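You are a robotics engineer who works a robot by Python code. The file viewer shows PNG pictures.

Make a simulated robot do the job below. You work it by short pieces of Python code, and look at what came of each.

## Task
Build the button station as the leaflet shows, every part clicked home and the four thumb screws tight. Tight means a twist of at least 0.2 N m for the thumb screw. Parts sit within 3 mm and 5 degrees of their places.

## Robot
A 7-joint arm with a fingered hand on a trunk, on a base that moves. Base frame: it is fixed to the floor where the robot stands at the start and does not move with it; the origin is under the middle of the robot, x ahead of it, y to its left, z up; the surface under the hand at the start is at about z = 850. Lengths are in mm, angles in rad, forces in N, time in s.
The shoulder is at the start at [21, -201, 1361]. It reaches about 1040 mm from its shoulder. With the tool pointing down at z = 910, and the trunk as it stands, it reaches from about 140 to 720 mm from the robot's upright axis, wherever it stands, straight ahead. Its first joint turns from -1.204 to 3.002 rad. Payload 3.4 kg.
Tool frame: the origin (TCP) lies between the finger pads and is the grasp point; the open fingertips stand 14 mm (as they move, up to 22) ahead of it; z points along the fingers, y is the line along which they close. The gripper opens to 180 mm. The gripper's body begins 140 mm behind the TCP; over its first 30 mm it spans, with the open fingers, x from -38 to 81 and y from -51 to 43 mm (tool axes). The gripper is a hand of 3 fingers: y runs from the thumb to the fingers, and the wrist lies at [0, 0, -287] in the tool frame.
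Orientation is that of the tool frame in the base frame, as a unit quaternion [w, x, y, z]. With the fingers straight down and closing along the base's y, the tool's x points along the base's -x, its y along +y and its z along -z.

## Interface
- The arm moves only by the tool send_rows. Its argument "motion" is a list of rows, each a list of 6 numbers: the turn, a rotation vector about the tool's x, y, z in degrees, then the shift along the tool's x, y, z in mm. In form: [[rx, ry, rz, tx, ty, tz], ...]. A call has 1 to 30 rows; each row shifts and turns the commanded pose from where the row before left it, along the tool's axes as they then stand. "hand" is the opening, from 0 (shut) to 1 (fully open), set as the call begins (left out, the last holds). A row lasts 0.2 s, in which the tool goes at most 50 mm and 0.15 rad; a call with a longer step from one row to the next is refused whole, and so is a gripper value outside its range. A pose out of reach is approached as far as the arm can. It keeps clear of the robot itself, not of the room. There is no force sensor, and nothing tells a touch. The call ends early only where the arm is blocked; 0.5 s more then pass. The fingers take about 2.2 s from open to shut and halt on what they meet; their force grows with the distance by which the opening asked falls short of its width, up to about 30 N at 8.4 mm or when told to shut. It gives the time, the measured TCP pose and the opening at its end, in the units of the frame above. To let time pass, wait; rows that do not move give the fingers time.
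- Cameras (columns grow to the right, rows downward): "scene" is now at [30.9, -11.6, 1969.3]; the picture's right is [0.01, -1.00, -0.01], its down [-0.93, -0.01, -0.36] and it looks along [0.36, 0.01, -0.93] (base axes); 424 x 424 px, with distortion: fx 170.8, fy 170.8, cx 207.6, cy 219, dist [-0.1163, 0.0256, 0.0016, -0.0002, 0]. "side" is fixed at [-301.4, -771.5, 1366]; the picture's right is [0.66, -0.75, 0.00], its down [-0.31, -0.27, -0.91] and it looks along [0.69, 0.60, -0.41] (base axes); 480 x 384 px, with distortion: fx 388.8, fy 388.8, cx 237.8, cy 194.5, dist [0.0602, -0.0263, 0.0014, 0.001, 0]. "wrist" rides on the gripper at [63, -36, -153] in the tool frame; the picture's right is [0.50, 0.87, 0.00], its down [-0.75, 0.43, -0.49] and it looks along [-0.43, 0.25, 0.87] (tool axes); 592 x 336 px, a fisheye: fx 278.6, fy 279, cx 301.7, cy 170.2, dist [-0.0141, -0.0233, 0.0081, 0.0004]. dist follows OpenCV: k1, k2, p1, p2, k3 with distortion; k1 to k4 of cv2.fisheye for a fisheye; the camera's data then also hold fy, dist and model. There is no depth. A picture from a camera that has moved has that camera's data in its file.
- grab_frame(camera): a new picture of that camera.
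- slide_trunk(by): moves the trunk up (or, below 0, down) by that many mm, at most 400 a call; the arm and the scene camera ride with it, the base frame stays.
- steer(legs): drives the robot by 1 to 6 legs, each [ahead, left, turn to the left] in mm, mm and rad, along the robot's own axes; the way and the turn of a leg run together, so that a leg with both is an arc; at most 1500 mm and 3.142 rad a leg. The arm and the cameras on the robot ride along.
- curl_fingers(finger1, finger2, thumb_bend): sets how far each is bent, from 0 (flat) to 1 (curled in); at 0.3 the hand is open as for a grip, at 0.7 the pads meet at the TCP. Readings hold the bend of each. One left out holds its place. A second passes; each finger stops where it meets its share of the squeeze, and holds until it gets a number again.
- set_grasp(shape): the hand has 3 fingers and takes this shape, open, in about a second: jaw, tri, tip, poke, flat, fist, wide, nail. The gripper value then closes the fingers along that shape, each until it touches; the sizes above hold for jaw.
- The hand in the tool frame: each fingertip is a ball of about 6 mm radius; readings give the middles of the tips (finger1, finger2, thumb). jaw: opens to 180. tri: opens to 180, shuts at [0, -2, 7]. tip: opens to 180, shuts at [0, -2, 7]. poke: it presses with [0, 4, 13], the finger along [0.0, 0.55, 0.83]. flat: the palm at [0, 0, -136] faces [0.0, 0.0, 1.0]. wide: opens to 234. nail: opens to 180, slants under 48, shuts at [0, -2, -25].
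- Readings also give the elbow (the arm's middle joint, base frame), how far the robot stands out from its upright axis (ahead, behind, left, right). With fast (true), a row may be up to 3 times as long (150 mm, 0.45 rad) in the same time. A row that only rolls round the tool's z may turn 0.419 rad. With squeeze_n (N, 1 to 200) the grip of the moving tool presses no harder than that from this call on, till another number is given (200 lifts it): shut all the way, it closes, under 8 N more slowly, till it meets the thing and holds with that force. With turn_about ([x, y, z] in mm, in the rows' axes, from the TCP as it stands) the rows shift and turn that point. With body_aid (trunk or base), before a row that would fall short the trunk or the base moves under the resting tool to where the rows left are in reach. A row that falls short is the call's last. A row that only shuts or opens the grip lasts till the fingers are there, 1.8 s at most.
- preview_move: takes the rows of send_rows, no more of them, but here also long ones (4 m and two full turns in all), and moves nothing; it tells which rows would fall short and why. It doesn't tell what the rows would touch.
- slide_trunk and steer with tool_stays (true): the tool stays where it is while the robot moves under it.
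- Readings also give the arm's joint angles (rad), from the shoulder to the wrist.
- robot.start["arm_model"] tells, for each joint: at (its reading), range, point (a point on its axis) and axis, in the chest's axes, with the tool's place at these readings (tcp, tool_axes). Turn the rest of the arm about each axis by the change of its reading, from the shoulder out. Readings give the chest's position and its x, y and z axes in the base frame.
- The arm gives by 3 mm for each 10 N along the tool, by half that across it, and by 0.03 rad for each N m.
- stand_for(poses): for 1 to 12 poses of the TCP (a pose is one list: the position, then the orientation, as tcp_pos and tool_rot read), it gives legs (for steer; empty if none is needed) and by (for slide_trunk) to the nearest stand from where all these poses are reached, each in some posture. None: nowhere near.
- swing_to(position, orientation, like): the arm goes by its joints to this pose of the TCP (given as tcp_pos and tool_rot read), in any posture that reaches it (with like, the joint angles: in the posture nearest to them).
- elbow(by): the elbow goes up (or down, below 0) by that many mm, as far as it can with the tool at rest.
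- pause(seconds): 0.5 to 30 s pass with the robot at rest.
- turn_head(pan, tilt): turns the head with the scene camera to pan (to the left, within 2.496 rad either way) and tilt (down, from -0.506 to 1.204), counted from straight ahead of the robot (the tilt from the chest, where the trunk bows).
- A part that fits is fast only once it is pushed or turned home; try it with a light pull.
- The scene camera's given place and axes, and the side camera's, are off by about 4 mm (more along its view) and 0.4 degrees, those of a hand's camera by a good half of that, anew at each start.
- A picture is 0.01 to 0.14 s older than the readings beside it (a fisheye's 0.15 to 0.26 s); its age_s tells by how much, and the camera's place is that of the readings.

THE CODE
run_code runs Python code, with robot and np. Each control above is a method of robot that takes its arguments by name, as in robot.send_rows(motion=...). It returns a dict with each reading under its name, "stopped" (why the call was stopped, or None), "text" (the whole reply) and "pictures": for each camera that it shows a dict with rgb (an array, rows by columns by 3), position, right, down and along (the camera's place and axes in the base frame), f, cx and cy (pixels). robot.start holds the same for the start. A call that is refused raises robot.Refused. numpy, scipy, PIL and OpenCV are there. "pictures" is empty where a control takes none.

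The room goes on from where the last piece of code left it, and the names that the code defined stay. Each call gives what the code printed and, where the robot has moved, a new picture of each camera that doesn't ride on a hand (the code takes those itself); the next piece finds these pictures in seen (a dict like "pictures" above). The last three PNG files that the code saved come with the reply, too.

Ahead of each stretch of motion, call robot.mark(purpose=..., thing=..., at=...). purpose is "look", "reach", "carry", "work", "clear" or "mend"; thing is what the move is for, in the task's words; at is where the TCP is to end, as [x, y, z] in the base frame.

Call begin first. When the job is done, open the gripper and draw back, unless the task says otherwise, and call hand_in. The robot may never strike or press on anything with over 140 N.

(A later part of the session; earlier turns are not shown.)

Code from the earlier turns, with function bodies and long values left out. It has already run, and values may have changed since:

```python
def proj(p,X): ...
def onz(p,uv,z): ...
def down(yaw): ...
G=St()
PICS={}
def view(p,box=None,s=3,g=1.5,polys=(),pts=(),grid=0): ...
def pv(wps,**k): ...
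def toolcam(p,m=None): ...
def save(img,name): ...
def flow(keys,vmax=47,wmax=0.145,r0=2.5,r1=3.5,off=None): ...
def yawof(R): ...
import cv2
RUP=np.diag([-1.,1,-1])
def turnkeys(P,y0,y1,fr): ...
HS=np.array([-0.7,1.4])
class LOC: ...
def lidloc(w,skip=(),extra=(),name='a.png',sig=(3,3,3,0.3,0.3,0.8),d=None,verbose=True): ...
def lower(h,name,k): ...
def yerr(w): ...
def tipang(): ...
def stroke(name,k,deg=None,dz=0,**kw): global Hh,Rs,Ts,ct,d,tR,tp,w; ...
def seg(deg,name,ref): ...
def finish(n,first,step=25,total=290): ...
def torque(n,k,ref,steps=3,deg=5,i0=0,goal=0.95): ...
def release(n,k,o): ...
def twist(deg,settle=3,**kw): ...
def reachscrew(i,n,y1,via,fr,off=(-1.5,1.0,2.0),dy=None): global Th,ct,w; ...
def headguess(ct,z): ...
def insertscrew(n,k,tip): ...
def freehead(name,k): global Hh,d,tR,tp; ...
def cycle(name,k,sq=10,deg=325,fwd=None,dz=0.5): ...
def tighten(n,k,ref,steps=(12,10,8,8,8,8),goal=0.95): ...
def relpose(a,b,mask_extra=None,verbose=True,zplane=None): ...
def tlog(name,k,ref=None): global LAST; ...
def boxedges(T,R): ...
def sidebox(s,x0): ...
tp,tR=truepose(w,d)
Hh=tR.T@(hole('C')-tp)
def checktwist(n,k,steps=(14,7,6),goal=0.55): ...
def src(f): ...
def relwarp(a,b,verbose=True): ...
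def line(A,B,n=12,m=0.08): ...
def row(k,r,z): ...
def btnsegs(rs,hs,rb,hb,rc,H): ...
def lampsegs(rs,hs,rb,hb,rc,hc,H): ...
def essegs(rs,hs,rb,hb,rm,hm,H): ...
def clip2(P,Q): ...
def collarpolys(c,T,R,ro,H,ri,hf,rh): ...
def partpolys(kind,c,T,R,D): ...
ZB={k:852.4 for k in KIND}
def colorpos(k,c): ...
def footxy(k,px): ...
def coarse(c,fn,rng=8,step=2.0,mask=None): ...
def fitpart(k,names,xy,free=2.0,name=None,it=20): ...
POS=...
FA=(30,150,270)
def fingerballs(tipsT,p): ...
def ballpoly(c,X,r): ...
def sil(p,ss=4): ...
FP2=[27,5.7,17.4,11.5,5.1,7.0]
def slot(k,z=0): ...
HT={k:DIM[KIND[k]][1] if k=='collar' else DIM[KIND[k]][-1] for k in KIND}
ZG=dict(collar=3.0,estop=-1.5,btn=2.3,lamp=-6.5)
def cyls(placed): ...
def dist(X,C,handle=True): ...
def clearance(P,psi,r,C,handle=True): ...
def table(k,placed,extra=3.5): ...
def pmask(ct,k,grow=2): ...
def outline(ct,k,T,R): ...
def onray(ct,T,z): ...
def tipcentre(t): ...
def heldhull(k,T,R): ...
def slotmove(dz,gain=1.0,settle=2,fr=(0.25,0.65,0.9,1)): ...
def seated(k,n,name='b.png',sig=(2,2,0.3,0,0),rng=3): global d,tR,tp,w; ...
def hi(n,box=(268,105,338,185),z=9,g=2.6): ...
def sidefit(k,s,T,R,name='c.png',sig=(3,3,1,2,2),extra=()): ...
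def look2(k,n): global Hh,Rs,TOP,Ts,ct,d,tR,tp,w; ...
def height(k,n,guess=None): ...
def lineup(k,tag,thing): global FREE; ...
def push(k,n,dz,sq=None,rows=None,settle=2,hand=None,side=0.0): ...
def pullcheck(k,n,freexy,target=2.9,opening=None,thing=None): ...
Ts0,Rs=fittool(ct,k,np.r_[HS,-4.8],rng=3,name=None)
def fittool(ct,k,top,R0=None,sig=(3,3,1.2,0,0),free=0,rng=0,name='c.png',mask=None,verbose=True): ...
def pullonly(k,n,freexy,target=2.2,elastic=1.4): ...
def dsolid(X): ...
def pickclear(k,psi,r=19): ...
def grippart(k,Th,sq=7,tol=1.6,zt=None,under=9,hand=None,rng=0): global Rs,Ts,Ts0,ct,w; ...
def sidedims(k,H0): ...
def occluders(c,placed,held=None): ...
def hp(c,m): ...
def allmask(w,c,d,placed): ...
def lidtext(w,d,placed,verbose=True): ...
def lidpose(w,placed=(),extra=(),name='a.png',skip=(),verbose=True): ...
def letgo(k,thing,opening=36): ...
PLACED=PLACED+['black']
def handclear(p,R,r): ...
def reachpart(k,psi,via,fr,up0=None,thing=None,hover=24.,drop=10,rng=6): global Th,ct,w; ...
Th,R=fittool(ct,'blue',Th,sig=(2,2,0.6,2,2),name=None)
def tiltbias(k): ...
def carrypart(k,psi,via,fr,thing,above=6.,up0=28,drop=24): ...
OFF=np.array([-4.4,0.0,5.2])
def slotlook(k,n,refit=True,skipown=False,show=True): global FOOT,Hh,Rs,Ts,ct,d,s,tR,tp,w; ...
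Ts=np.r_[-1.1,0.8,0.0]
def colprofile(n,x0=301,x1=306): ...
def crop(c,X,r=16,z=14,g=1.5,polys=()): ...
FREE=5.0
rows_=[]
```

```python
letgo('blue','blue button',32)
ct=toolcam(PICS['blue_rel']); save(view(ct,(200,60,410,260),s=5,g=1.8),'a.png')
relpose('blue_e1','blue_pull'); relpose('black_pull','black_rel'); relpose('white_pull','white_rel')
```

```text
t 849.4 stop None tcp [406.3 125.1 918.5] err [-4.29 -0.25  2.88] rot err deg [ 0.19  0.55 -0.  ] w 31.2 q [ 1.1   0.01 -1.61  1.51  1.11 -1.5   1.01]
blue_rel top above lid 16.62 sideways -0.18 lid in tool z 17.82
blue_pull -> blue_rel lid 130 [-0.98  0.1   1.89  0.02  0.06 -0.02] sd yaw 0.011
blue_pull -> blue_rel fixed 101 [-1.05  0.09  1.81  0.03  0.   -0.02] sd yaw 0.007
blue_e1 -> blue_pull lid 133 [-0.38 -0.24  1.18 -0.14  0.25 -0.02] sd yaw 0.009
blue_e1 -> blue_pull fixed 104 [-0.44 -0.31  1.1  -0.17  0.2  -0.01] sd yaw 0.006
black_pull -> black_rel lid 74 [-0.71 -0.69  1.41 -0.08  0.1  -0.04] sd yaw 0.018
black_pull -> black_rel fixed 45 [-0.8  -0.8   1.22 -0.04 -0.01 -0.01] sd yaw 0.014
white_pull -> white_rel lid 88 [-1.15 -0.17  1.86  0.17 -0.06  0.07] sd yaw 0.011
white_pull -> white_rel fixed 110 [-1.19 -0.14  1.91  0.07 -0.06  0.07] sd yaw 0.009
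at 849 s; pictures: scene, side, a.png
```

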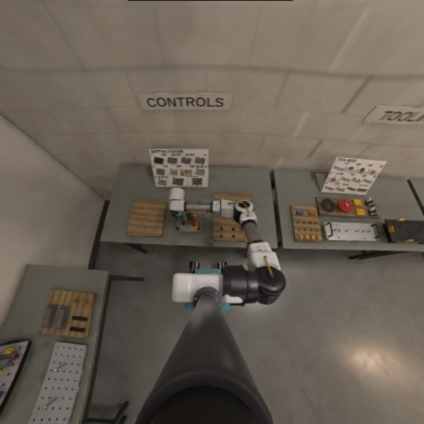

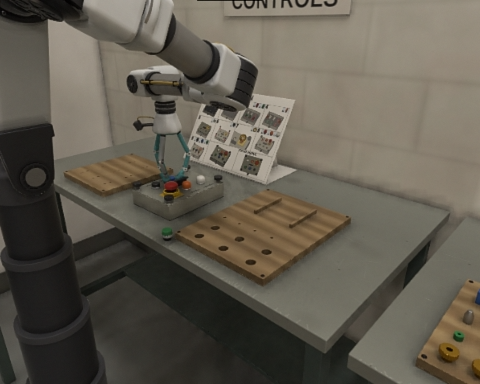

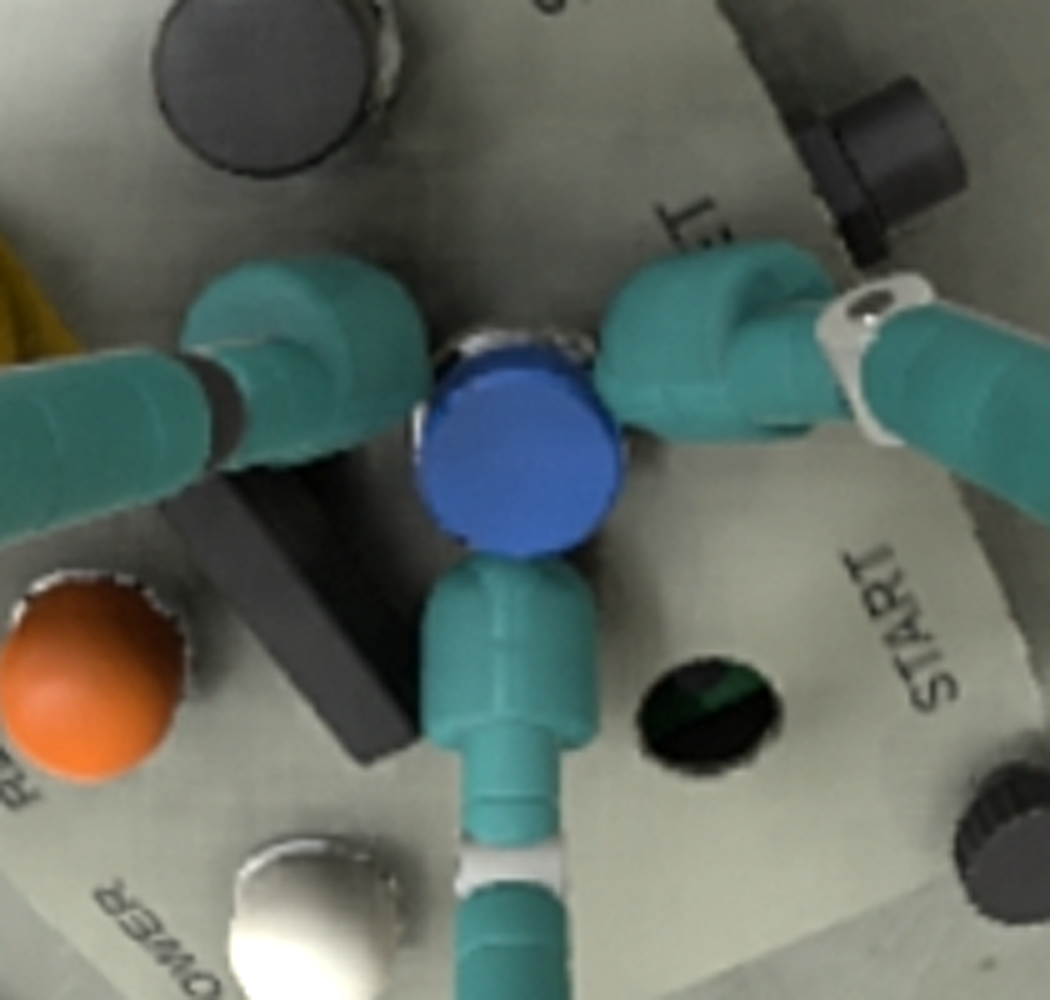

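```python
def fgap(n):
    im=PICS[n]['rgb'].astype(float)
    big=cv2.resize(im[90:175,235:370],None,fx=8,fy=8,interpolation=cv2.INTER_CUBIC)
    R_,G_,B_=big[...,0],big[...,1],big[...,2]; S=R_+G_+B_+1
    m=((G_-R_)/S>0.11)&((B_-G_)/S<0.06)&(G_>35)
    m=cv2.morphologyEx(m.astype(np.uint8),cv2.MORPH_OPEN,np.ones((9,9)))
    c=(303-235)*8; rows=slice((112-90)*8,(146-90)*8)
    L=m[rows,:c]; Rr=m[rows,c:]
    l=np.sort([np.nonzero(r)[0].max() for r in L if r.any()])[-30:].mean(); r=np.sort([np.nonzero(r)[0].min() for r in Rr if r.any()])[:30].mean()+c
    return (r-l)/8,((r+l)/16+235)
for n in PICS:
    if n.split('_')[0] in ('estop','orange','white','black','blue','collar') and 'hover' not in n:
        try: print(n,np.round(fgap(n),2))
        except Exception as e: print(n,'-')
```

```text
collar_pre [ 81.28 301.65]
collar_grip [ 59.73 301.71]
collar_c1 [ 57.94 303.  ]
collar_c2 [ 58.07 302.34]
collar_c3 [ 58.12 302.27]
collar_c4 [ 51.64 302.21]
collar_rel [ 74.61 302.28]
estop_pre [ 69.63 301.59]
estop_grip [ 47.3  302.72]
estop_c1 [ 48.46 302.57]
estop_c2 [ 47.58 302.71]
estop_c3 [ 45.12 301.82]
estop_c4 [ 42.74 301.77]
estop_c5 [ 43.01 301.67]
estop_c6 [ 42.81 301.6 ]
estop_c7 [ 43.14 301.94]
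estop_d0 [ 60.19 301.64]
estop_d1 [ 36.72 301.98]
estop_e0 [ 49. 302.]
estop_e1 [ 46.97 302.12]
estop_e2 [ 42.65 301.64]
estop_e3 [ 42.19 301.74]
estop_e4 [ 42.67 302.04]
estop_e5 [ 56.51 302.14]
estop_e6 [ 47.08 302.77]
orange_pre [ 54.81 301.88]
orange_grip [ 31.88 303.05]
orange_c1 [ 32.4  302.35]
orange_c2 [ 33.   302.12]
orange_c3 [ 29.   302.58]
orange_c4 [ 30.98 302.83]
orange_pull [ 29.28 302.61]
orange_rel [ 39.82 302.06]
orange_pull2 [ 32.95 302.35]
orange_rel2 [ 40.28 302.07]
white_pre [ 52.   301.41]
white_grip [ 32.67 301.2 ]
white_pre2 [ 45.61 301.22]
white_grip2 [ 32.95 302.85]
white_c1 [ 30.68 302.79]
white_c2 [ 30.49 302.66]
white_c3 [ 27.88 302.26]
white_c4 [ 26.96 301.99]
white_pull [ 26.69 302.42]
white_rel [ 33.07 302.29]
black_pre [ 48.72 302.09]
black_grip [ 29.98 303.86]
black_c1 [ 30.33 303.89]
black_c2 [ 30.68 303.9 ]
black_c3 [ 28.88 303.86]
black_c4 [ 27.3  303.76]
black_pull [ 27.29 304.16]
black_rel [ 48.06 302.5 ]
blue_pre [ 48.15 302.31]
blue_grip [ 30.56 302.56]
blue_c1 [ 29.58 302.65]
blue_c2 [ 29.6  302.24]
blue_c3 [ 29.36 301.88]
blue_c4 [ 28.88 302.04]
blue_d1 [ 29.1  302.12]
blue_d2 [ 28.72 301.77]
blue_d3 [ 28.21 302.01]
blue_d4 [ 28.39 301.89]
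blue_d5 [ 27.01 301.57]
blue_d6 [ 26.92 301.6 ]
blue_now [ 27.17 301.57]
blue_now2 [ 27.79 301.26]
blue_e1 [ 27.69 301.02]
blue_pull [ 27.49 301.44]
blue_rel [ 33.78 301.73]
at 849 s; pictures: none, as the robot has not moved
```

```python
if 'blue' not in PLACED: PLACED.append('blue')
print(G.p, yawof(G.R), ZB)
k='green'; psi=-18
R1=down(psi); zt=ZG['btn']+24; p1=np.r_[POS[k],ZB[k]+HT[k]]-R1@np.r_[HS,zt]-OFF
for via in ([np.array([352,58,972.])],[np.array([345,50,970.])]):
    y0=yawof(G.R)
    wp=flow(turnkeys([G.p,G.p+[0,0,34]]+via+[p1+[0,0,14],p1],y0,psi,(0,0,0.45,1,1)),vmax=46,wmax=0.147,r0=3,r1=4)
    print(len(wp),[round(float(handclear(p+OFF,R,16))) for p,R in wp]); print(pv(wp,v=50,w=0.15)[:200])
for ps in (-40,-30,-18,-5,5):
    Pg=np.r_[POS[k],ZB[k]+HT[k]]-down(ps)@np.r_[HS,2.2]
    Ps=slot(k,16.3)-down(ps)@np.r_[HS,0]
    print(ps,'pick clearance',round(handclear(Pg,down(ps),18),1),'place clearance (no lid)',round(clearance(Ps,ps,18,cyls(PLACED)),1))
```

```text
[410.59 125.35 915.62] -59.99999999999997 {'collar': 871.8, 'estop': 852.4, 'black': 852.4, 'green': 852.4, 'blue': 852.4, 'white': 852.4, 'orange': 852.4}
11 [1, 18, 24, 24, 24, 25, 23, 42, 43, 28, 23]
11 every row is in reach
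fingertips at the last pose, as now bent (base frame): [[220.0, -54.0, 898.0], [253.0, -63.0, 898.0], [227.0, -86.0, 898.0]]
every row is in reach
fingertips at the last pose, as now bent (base frame): [[220.0, -54.0, 898.0], [253.0, -63.0, 898.0], [227.0, -86.0, 898.0]]
11 [1, 17, 22, 21, 22, 27, 24, 44, 43, 28, 23]
11 every row is in reach
fingertips at the last pose, as now bent (base frame): [[220.0, -54.0, 898.0], [253.0, -63.0, 898.0], [227.0, -85.0, 898.0]]
every row is in reach
fingertips at the last pose, as now bent (base frame): [[220.0, -54.0, 898.0], [253.0, -63.0, 898.0], [227.0, -85.0, 898.0]]
-40 pick clearance -2.0 place clearance (no lid) -5.0
-30 pick clearance 2.6 place clearance (no lid) -0.3
-18 pick clearance 8.4 place clearance (no lid) 6.7
-5 pick clearance 6.0 place clearance (no lid) 0.9
5 pick clearance 0.8 place clearance (no lid) -2.8
at 849 s; pictures: scene, side
```

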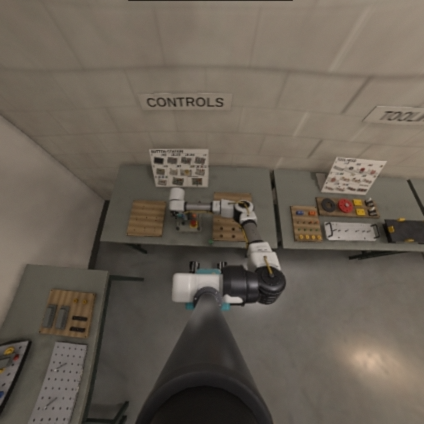

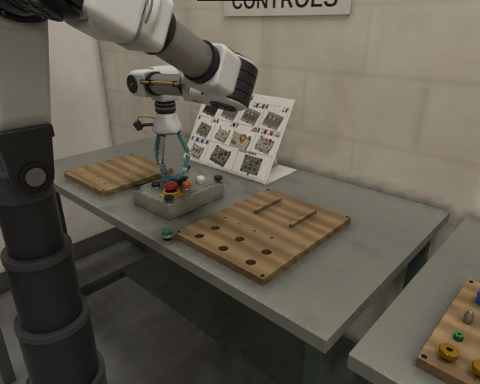

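```python
print(np.array([p-G.p for p,R in wp[:4]]).round(1))
reachpart('green',-18,[np.array([352,58,972.])],(0,0,0.45,1,1),up0=38,thing='green button',drop=14)
```

```text
[[  0.    0.    7.3]
 [  0.    0.   29.2]
 [-17.8 -20.7  46.4]
 [-45.2 -52.3  52.7]]
11 every row is in reach
fingertips at the last pose, as now bent (base frame): [[220.0, -54.0, 898.0], [253.0, -64.0, 898.0], [227.0, -86.0, 898.0]]
clearance [1, 18, 27, 24, 24, 24, 22, 42, 43, 28, 23]
t 852.3 stop None tcp [232.3 -68.1 904.7] err [-3.    0.02  4.3 ] rot err deg [0.15 0.21 0.28] w 32.3 q [ 1.04  0.55 -1.87  2.32  0.85 -1.5   0.61]
t 852.3 w 32.3 tips [[19.7, 11.2, 7.0], [-19.1, 11.2, 6.9], [0.0, -22.3, 6.9]]
green top in tool [-1.43  1.12 26.18] axis [ 0.  0. -1.] dims
at 852 s; pictures: scene, side, a.png, c.png, b.png
```

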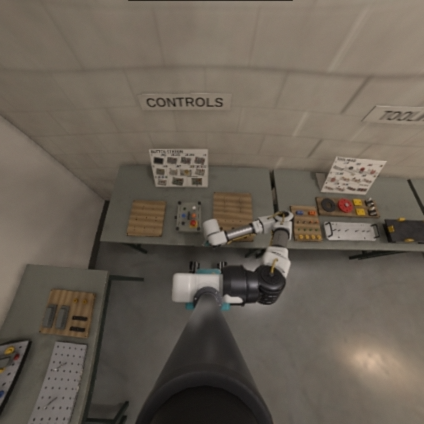

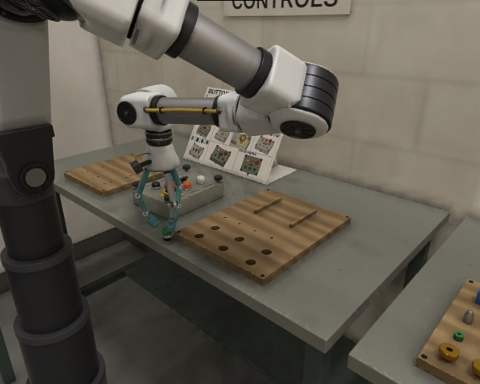

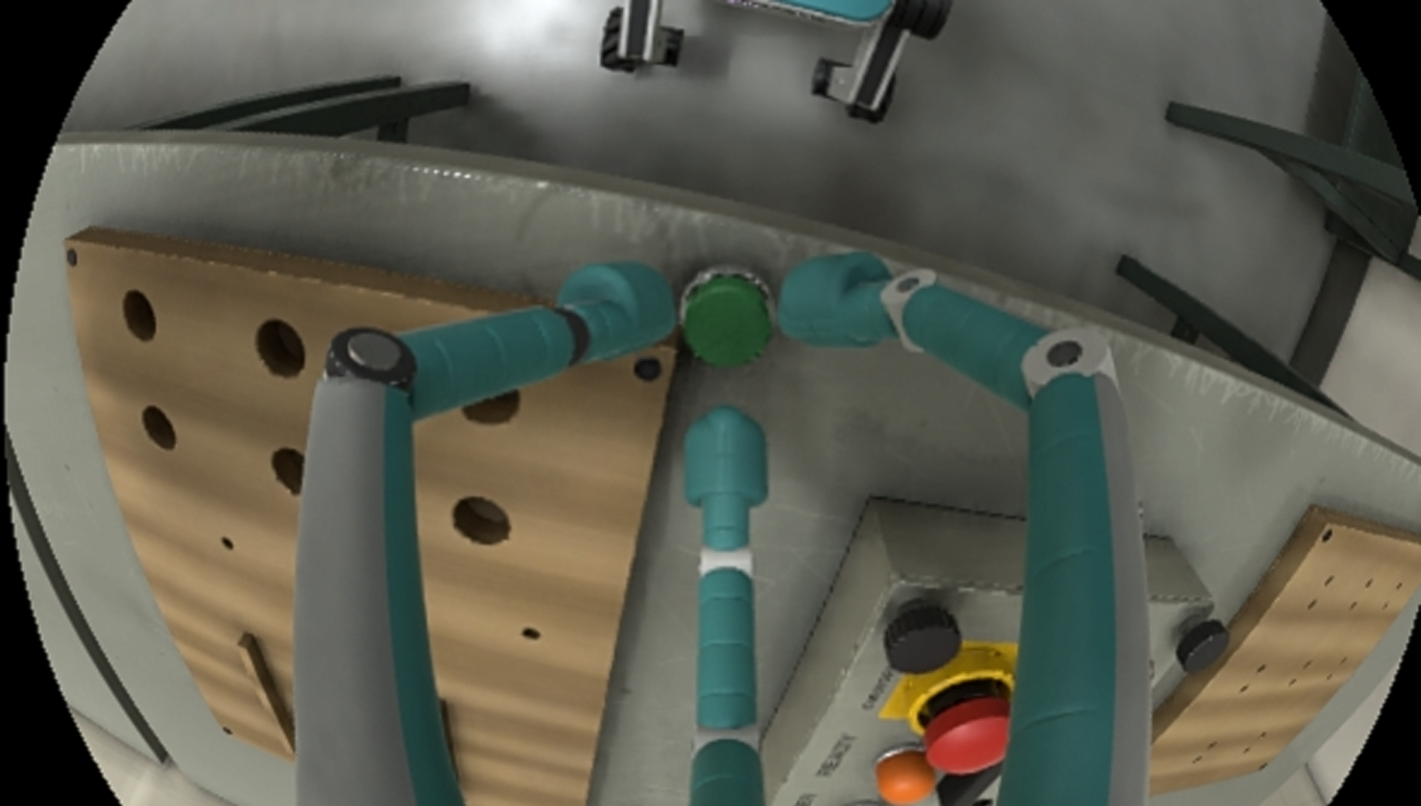

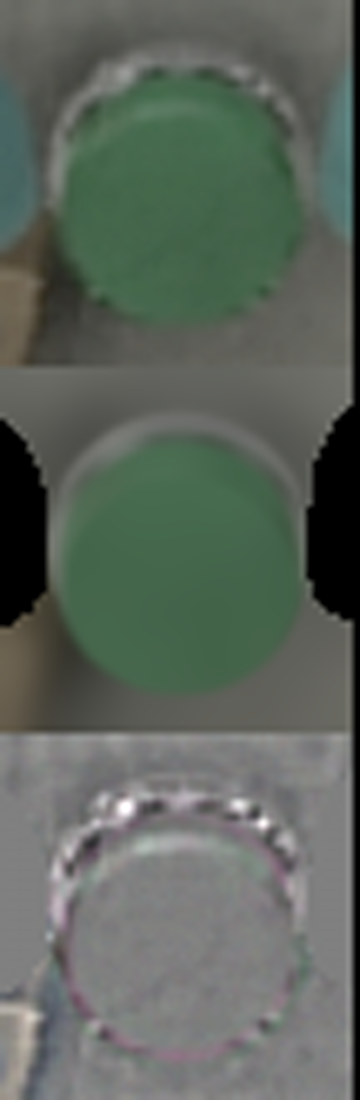

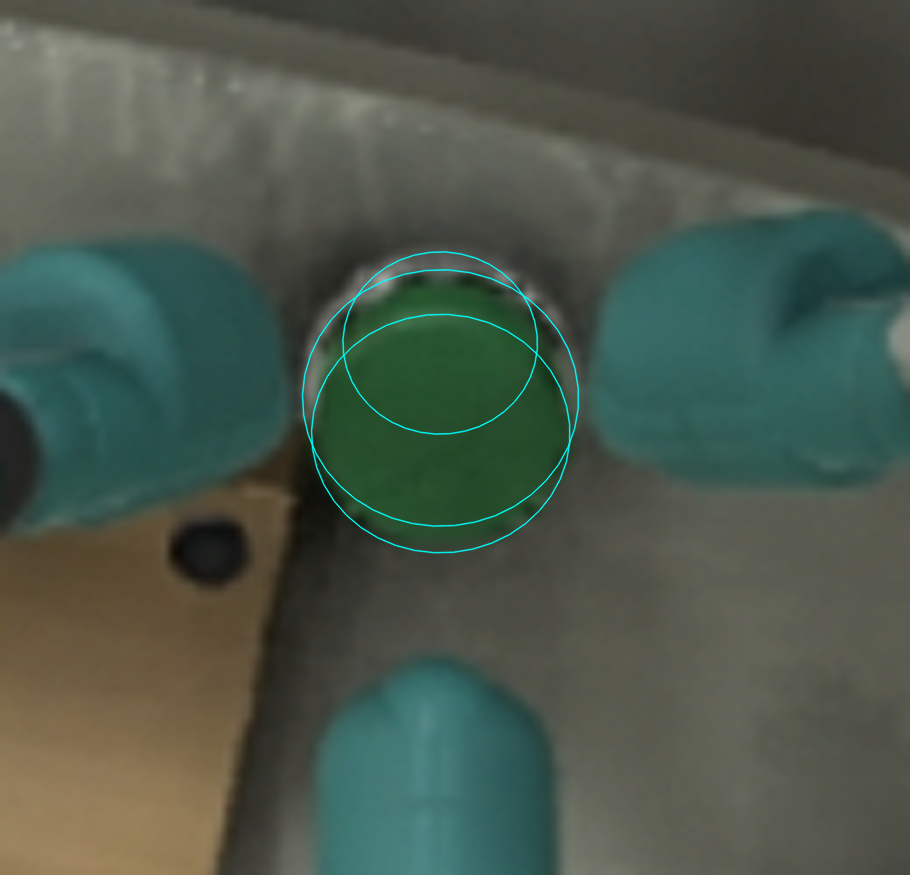

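```python
ct=toolcam(PICS['green_hover'])
px=np.array([[295/7+240,495/7+75],[215/7+240,870/7+75],[180/7+240,478/7+75],[540/2.4,305/2.4],[300/2.4,270/2.4]])
X=onz(ct,px,26.2+7.6); print(X.round(1))
print('relative to the button',(X[:,:2]-Th[:2]).round(1))
# board corner polygon in tool frame rel. to grip pose
Xc=X[0,:2]-Th[:2]+HS; e1=X[1,:2]-X[0,:2]; e1/=np.linalg.norm(e1); e2=X[4,:2]-X[0,:2]; e2/=np.linalg.norm(e2)
Q=np.array([Xc,Xc+200*e1,Xc+200*e1+200*e2,Xc+200*e2],np.float32)
for r in (18,13):
    T=[(r+6)*np.array([np.cos(np.radians(a)),np.sin(np.radians(a)),0])+[0,0,7] for a in FA]
    print(r,[round(min(np.hypot(max(-cv2.pointPolygonTest(Q,(float(Xb[0]),float(Xb[1])),True),0),max(2.2+7.6-Xb[2],0))-rr for Xb,rr in F),1) for F in fingerballs(T,FP2)])
```

```text
[[ -17.7   -6.7   33.8]
 [ -65.     7.7   33.8]
 [ -22.   -18.2   33.8]
 [ -25.2  -50.6   33.8]
 [ -53.6 -134.5   33.8]]
relative to the button [[ -16.3   -7.9]
 [ -63.6    6.6]
 [ -20.6  -19.4]
 [ -23.7  -51.7]
 [ -52.1 -135.6]]
18 [np.float64(36.1), np.float64(7.5), np.float64(12.2)]
13 [np.float64(31.2), np.float64(6.4), np.float64(10.9)]
at 852 s; pictures: none, as the robot has not moved
```

```python
ok=grippart('green',onray(ct,Th,26.0),zt=2.6,hand=36,rng=2); print(ok)
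```

```text
t 853.8 stop None tcp [232.9 -69.  880.9] err [-2.94 -0.38  3.9 ] rot err deg [0.04 0.23 0.17] w 36.3 q [ 1.01  0.55 -1.89  2.27  0.81 -1.46  0.59]
green top in tool [-0.53  1.98  3.3 ] axis [ 0.  0. -1.] dims 
t 855.1 w 23.3 tips [[13.0, 7.8, 6.5], [-16.9, 9.1, 6.3], [0.2, -16.9, 7.3]]
green top in tool [-2.89 -0.2   2.93] axis [ 0.02 -0.04 -1.  ] dims 
green_pre -> green_grip lid 37 [-0.44 -0.1   0.09 -0.07  0.1   0.  ] sd yaw 0.043
green_pre -> green_grip fixed 76 [ 0.02  0.27 -0.48  0.01  0.03 -0.02] sd yaw 0.008
True
at 855 s; pictures: scene, side, c.png, a.png
```

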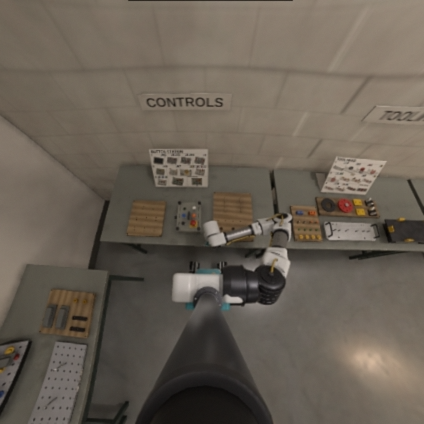

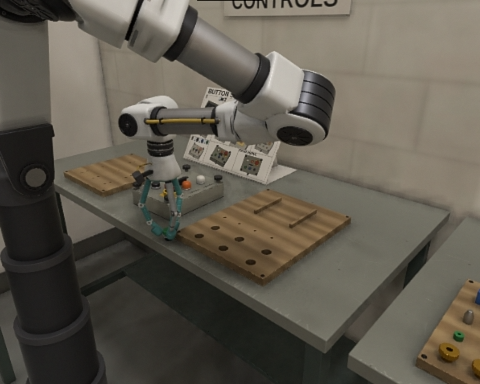

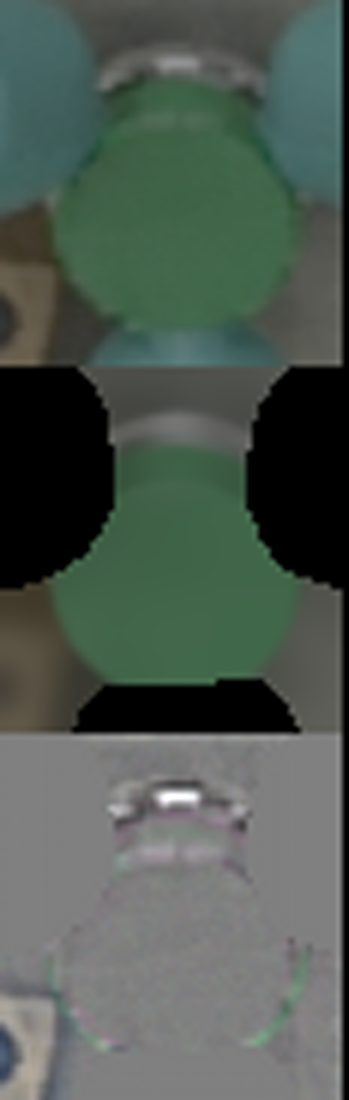

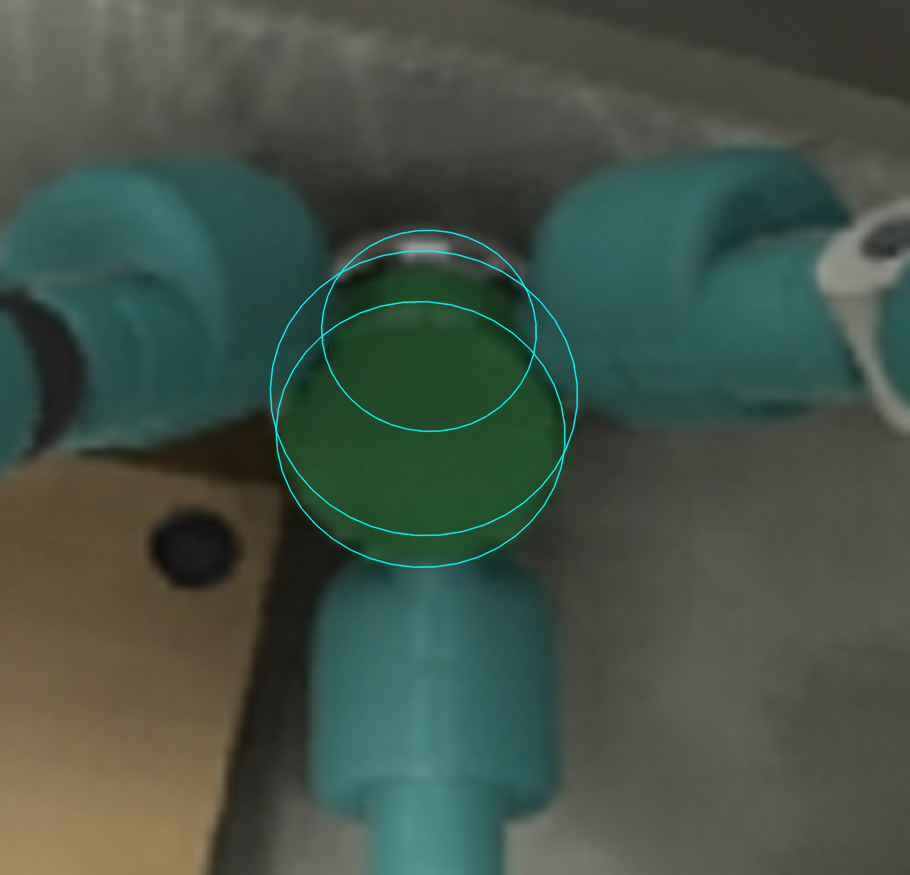

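```python
cp=toolcam(PICS['green_pre']); cg=toolcam(PICS['green_grip'])
sh=(proj(cg,Ts[None])-proj(cp,Ts0[None]))[0]; print('shift px',sh)
m=pmask(cg,'green'); M=np.float32([[1,0,-sh[0]],[0,1,-sh[1]]]); mp_=cv2.warpAffine(m.astype(np.uint8),M,(592,336),flags=cv2.INTER_NEAREST)>0
mp_|=pmask(cp,'green')
for nm,c_,mm,T0 in (('pre',cp,mp_,Ts0),('grip',cg,m,Ts)):
    for g_ in (2,):
        T,R=fittool(c_,'green',T0,sig=(3,3,0.3,6,6),mask=mm,name=None)
A=cv2.warpAffine(cp['rgb'],np.float32([[1,0,sh[0]],[0,1,sh[1]]]),(592,336),flags=cv2.INTER_CUBIC)
ca=dict(cp); ca['rgb']=A
ims=[np.array(view(c_,(270,98,332,162),s=12,g=2.2)) for c_ in (ca,cg)]
save(np.hstack(ims),'a.png')
```

```text
shift px [-4.95  1.65]
green top in tool [0.05 1.59 3.22] axis [ 0.08 -0.06 -0.99] dims 
green top in tool [-2.72 -0.23  2.89] axis [ 0.05 -0.04 -1.  ] dims
at 855 s; pictures: a.png
```

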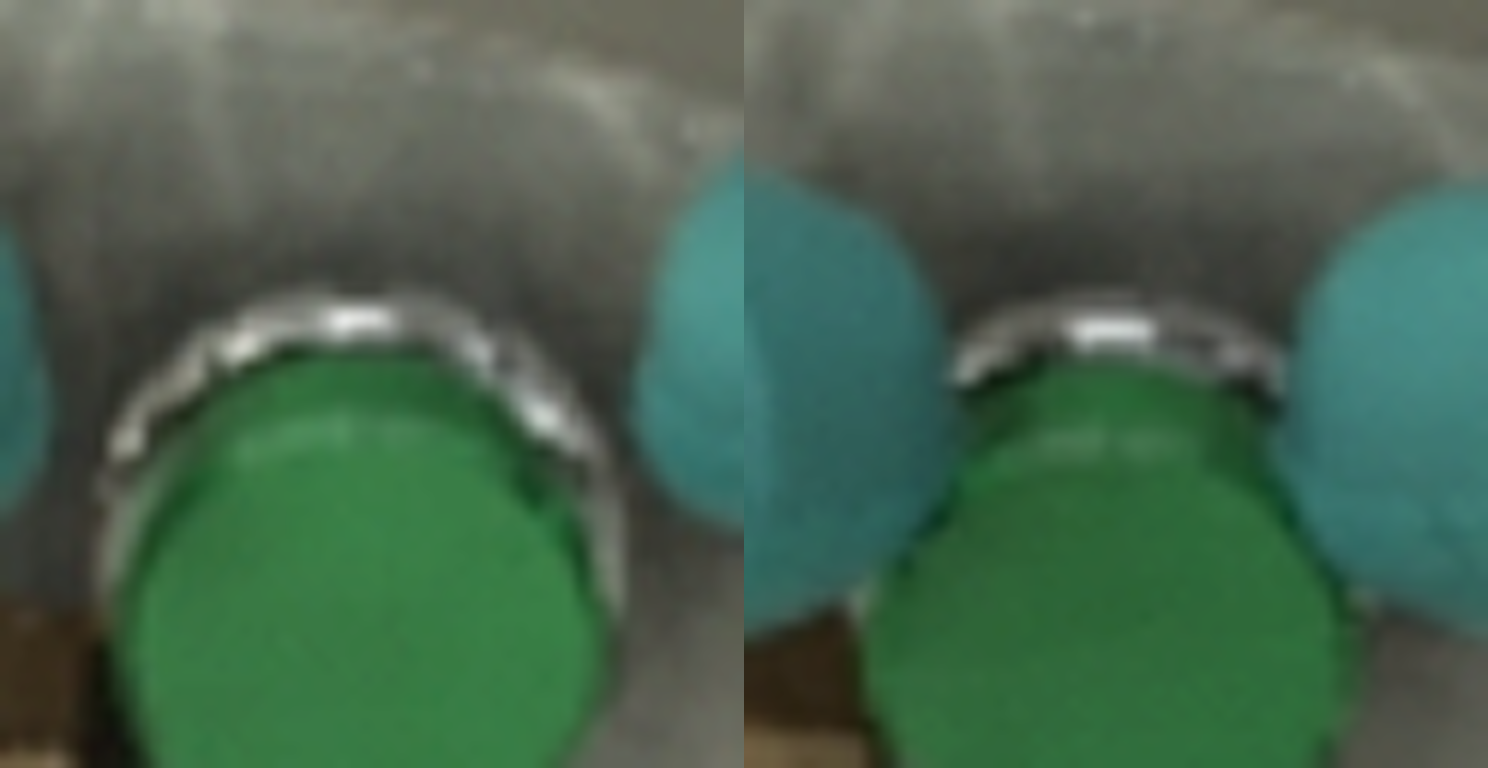

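```python
Ts=np.array([-2.9,-0.1,2.9]); Rs=RUP.copy()
carrypart('green',-19,[np.array([330,20,981.])],(0,0,0.5,1,1),'green button',above=5,up0=34,drop=30)
```

```text
13 every row is in reach
fingertips at the last pose, as now bent (base frame): [[454.0, 139.0, 928.0], [482.0, 130.0, 928.0], [458.0, 111.0, 928.0]]
clearance [2, 8, 35, 38, 26, 21, 18, 29, 26, 31, 23, 9, 5]
t 858.2 stop None tcp [462.1 126.5 935.1] err [-4.45  0.36  3.  ] rot err deg [0.04 0.23 0.36] w 23.0 q [ 1.2  -0.04 -1.65  1.33  1.23 -1.43  0.17]
t 858.2 w 23.0 tips [[13.0, 7.8, 6.5], [-16.9, 9.1, 6.3], [0.2, -16.9, 7.3]]
green top in tool [-3.03  0.09  2.89] axis [ 0.01 -0.01 -1.  ] dims 
text fit n 3936 corr 0.97
green_c1 pic-cmd [-7.28 -0.34  5.81] hole in tool [-5.78  1.2  35.46] foot [-3.03  0.09 29.89] foot above lid 5.58 xy err [-2.75  1.12]
at 858 s; pictures: scene, side, a.png, b.png
```

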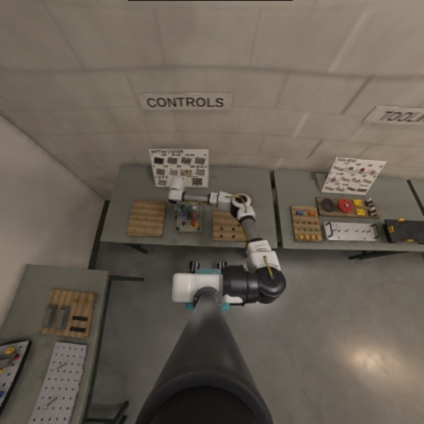

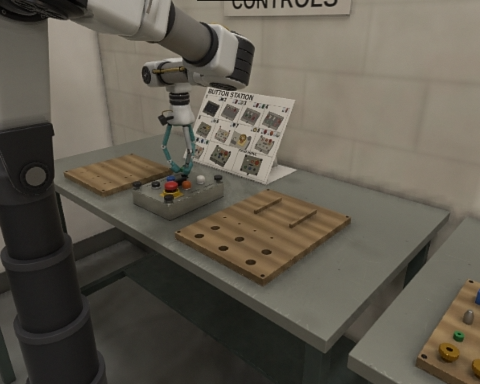

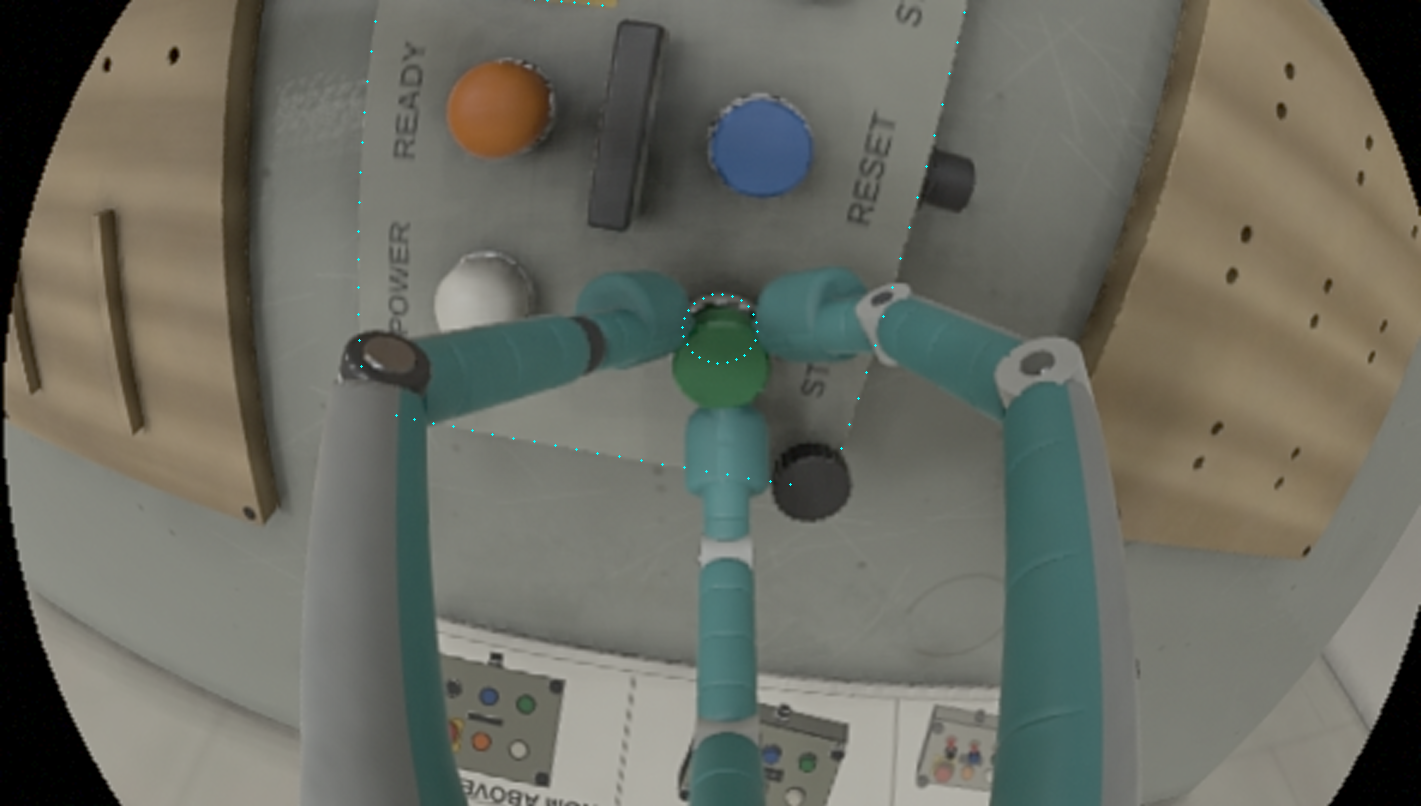

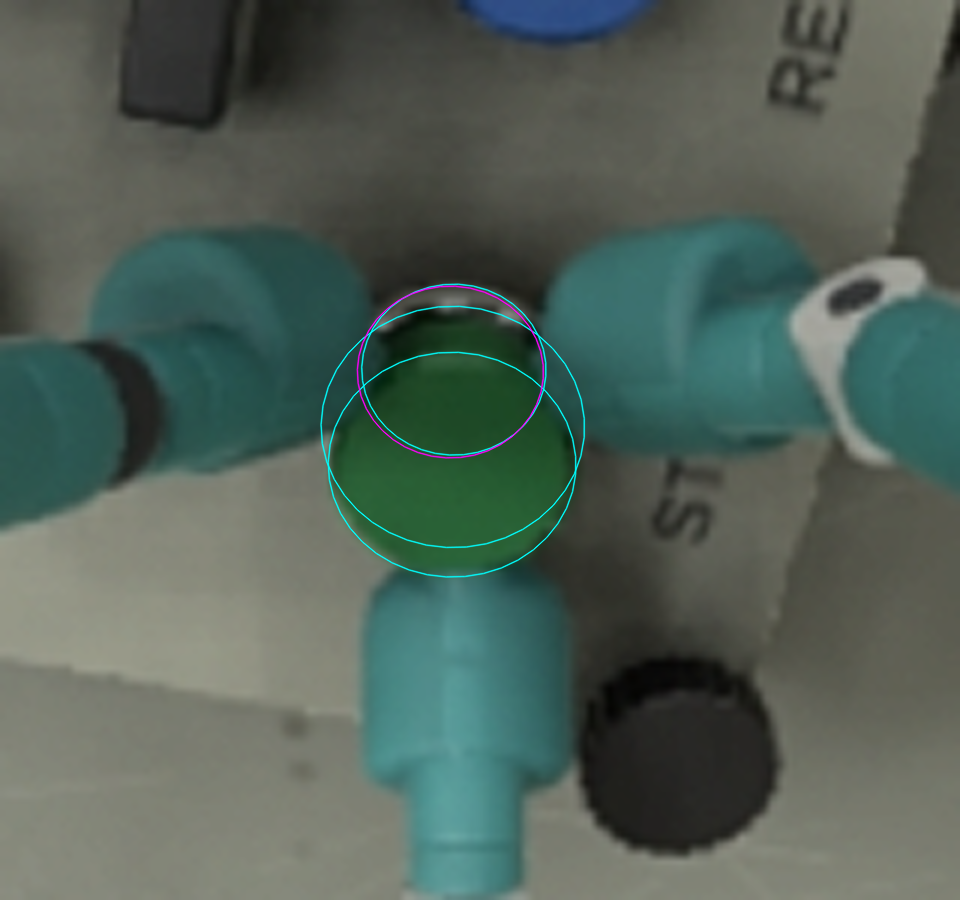

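```python
def strip(n,cx,y0=106,y1=176):
    return np.array(view(toolcam(PICS[n]),(cx-8,y0,cx+8,y1),s=12,g=2.2))
S=[strip('green_pre',305,101,171),strip('green_grip',300),strip('green_c1',300),np.zeros((840,20,3),np.uint8),strip('blue_pre',303),strip('blue_grip',303),strip('blue_c2',303),strip('blue_d3',302)]
save(np.hstack(S),'a.png')
S=[strip(n,303) for n in ('blue_d4','blue_d5','blue_d6','blue_e1','blue_pull','blue_rel','black_pre','black_c2')]
save(np.hstack(S),'b.png')
```

```text
at 858 s; pictures: a.png, b.png
```

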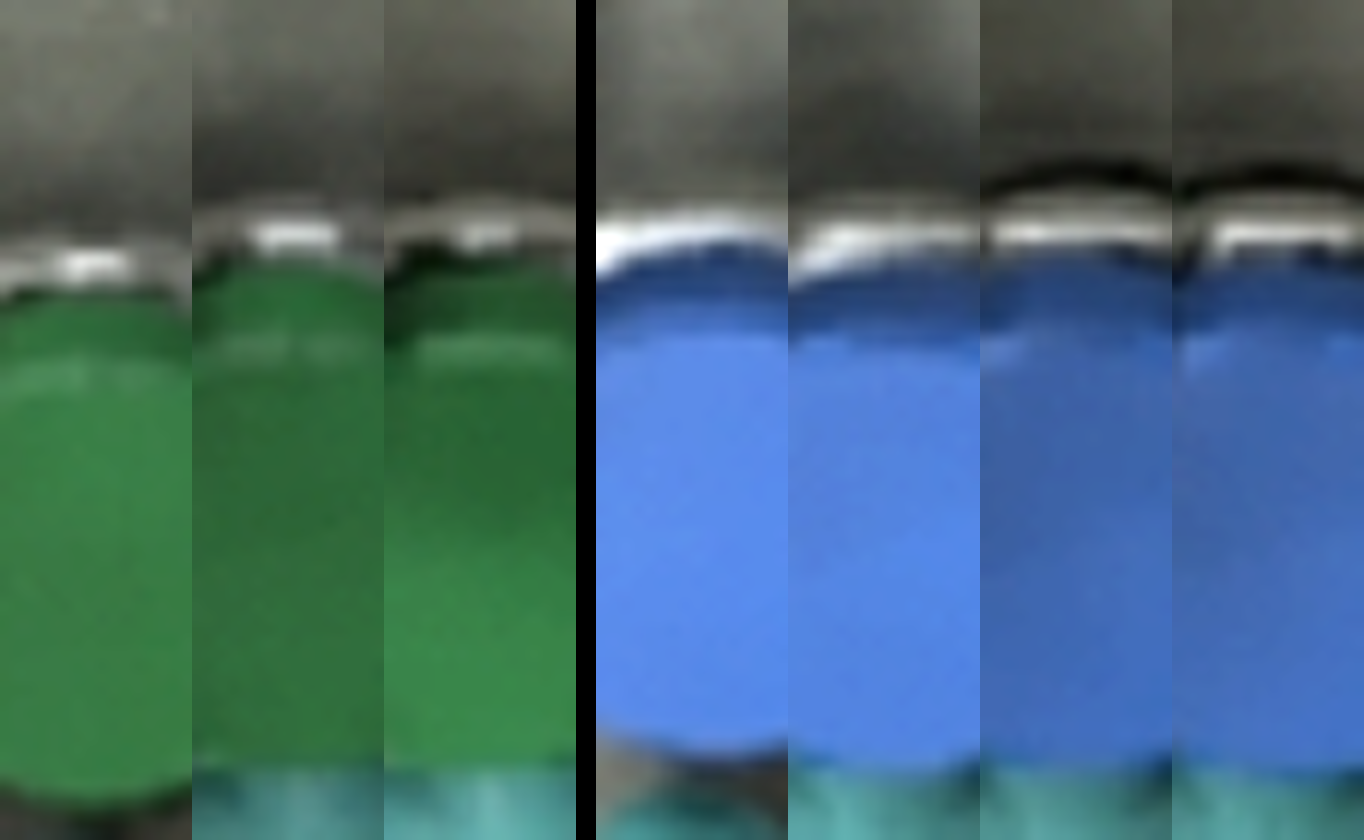

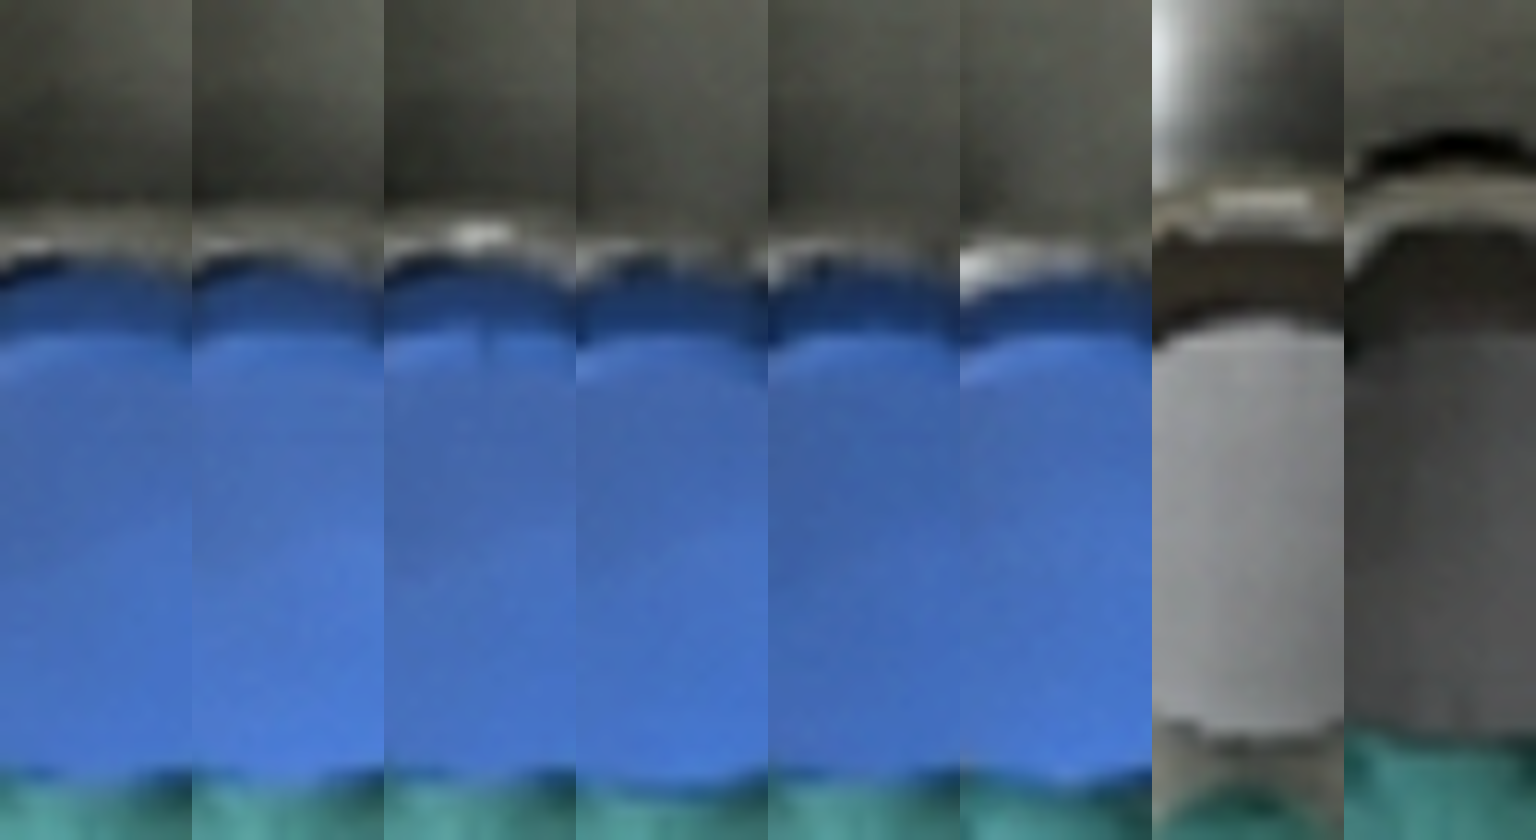

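```python
DFOOT=np.array([0.45,-0.28]); FOOT=Ts+np.r_[DFOOT,HT['green']]
print((Hh-FOOT).round(2))
ok=lineup('green','_c','green button'); print(ok,FREE,(tp-G.p).round(2))
```

```text
[-3.2   1.4   5.58]
t 859.3 stop None tcp [465.4 125.8 931.6] err [-4.28 -0.59  2.88] rot err deg [0.04 0.23 0.13] w 23.0 q [ 1.2  -0.05 -1.65  1.32  1.22 -1.43  0.16]
green top in tool [-3.13  0.17  2.9 ] axis [ 0. -0. -1.] dims 
text fit n 3844 corr 0.96
green_c2 pic-cmd [-6.59 -0.92  5.  ] hole in tool [-1.95  0.15 31.31] foot [-2.68 -0.11 29.9 ] foot above lid 1.42 xy err [0.73 0.25]
t 860.6 stop None tcp [465.5 126.4 924.8] err [-3.87 -0.23  2.99] rot err deg [0.04 0.23 0.13] w 22.0 q [ 1.19 -0.05 -1.65  1.3   1.22 -1.42  0.15]
t 860.6 w 22.0 tips [[10.3, 7.1, 5.7], [-15.1, 8.2, 6.7], [-0.1, -15.0, 7.2]]
green_c3 give 0.37 lid in tool [-2.11 -0.34 24.77] top in tool [-2.7  -0.48  1.89] top above lid: by size 22.89 by ray 23.83 home would be 16.3 tilt 1.6
green_c3 top above lid 24.41 sideways 0.44 lid in tool z 24.78
True 4.996421467740333 [-6.36 -0.53  5.36]
at 861 s; pictures: scene, side, b.png
```

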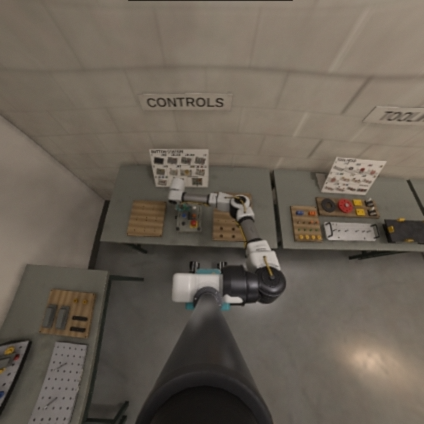

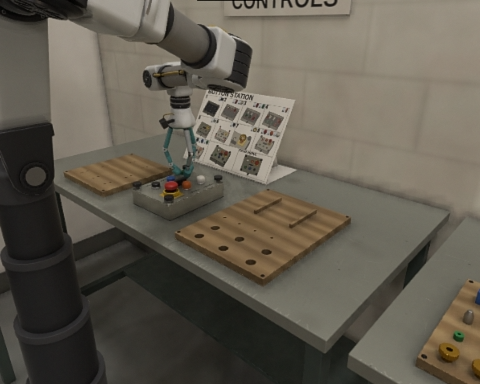

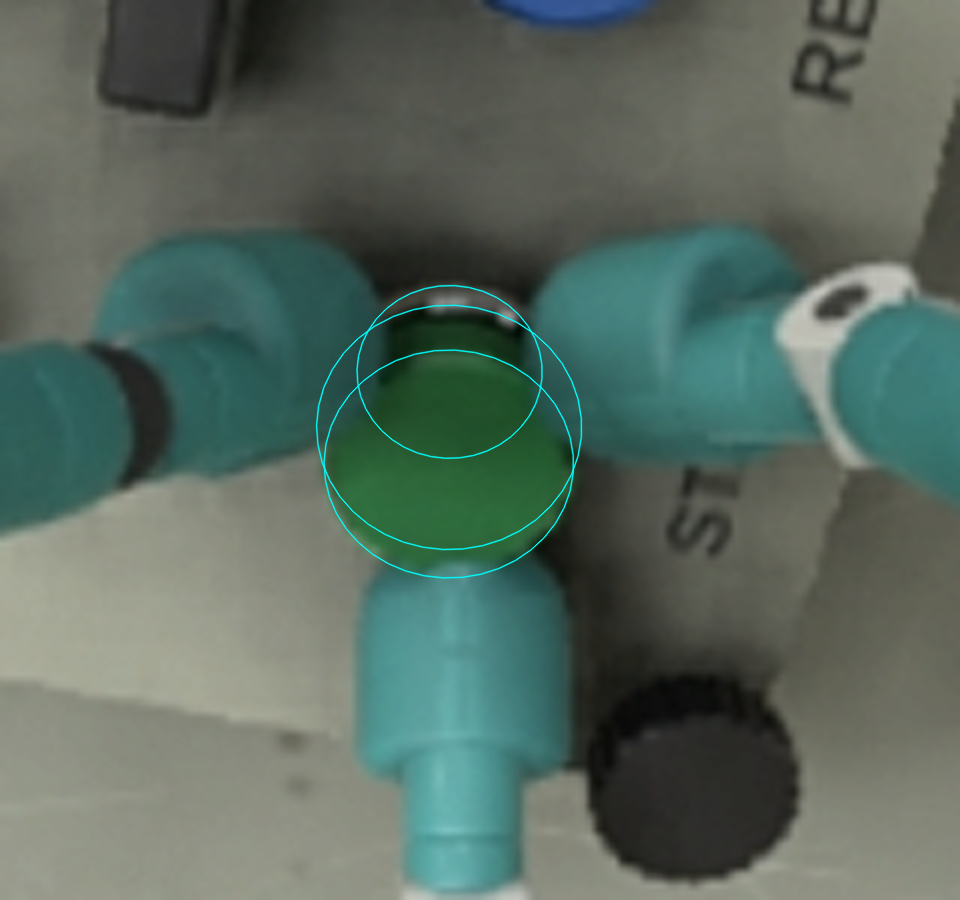

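```python
print(np.round(fgap('green_c2'),2),np.round(fgap('green_c3'),2))
FREExy=(tp-G.p)[:2].copy(); Rs=RUP.copy()
h=push('green','green_c4',12.8,sq=14,side=0.5,settle=3); print((tp-G.p).round(2),np.round(fgap('green_c4'),2))
```

```text
[  0.12 302.94] [  0.12 302.94]
t 862.5 stop None tcp [465.1 127.9 917.9] err [-4.01  1.1   8.89] rot err deg [ 0.09 -0.13  0.36] w 23.1 q [ 1.18 -0.06 -1.66  1.28  1.21 -1.4   0.15]
t 862.5 w 23.1 tips [[11.3, 5.0, 6.6], [-14.4, 7.1, 4.9], [0.5, -16.0, 5.6]]
green_c4 give 5.88 lid in tool [-2.49 -1.46 17.5 ] top in tool [-3.16 -1.35  1.5 ] top above lid: by size 15.99 by ray 17.32 home would be 16.3 tilt 1.7
green_c4 top above lid 17.75 sideways 0.31 lid in tool z 17.52
[-6.24  0.5  10.87] [  0.12 302.94]
at 863 s; pictures: scene, side, b.png
```

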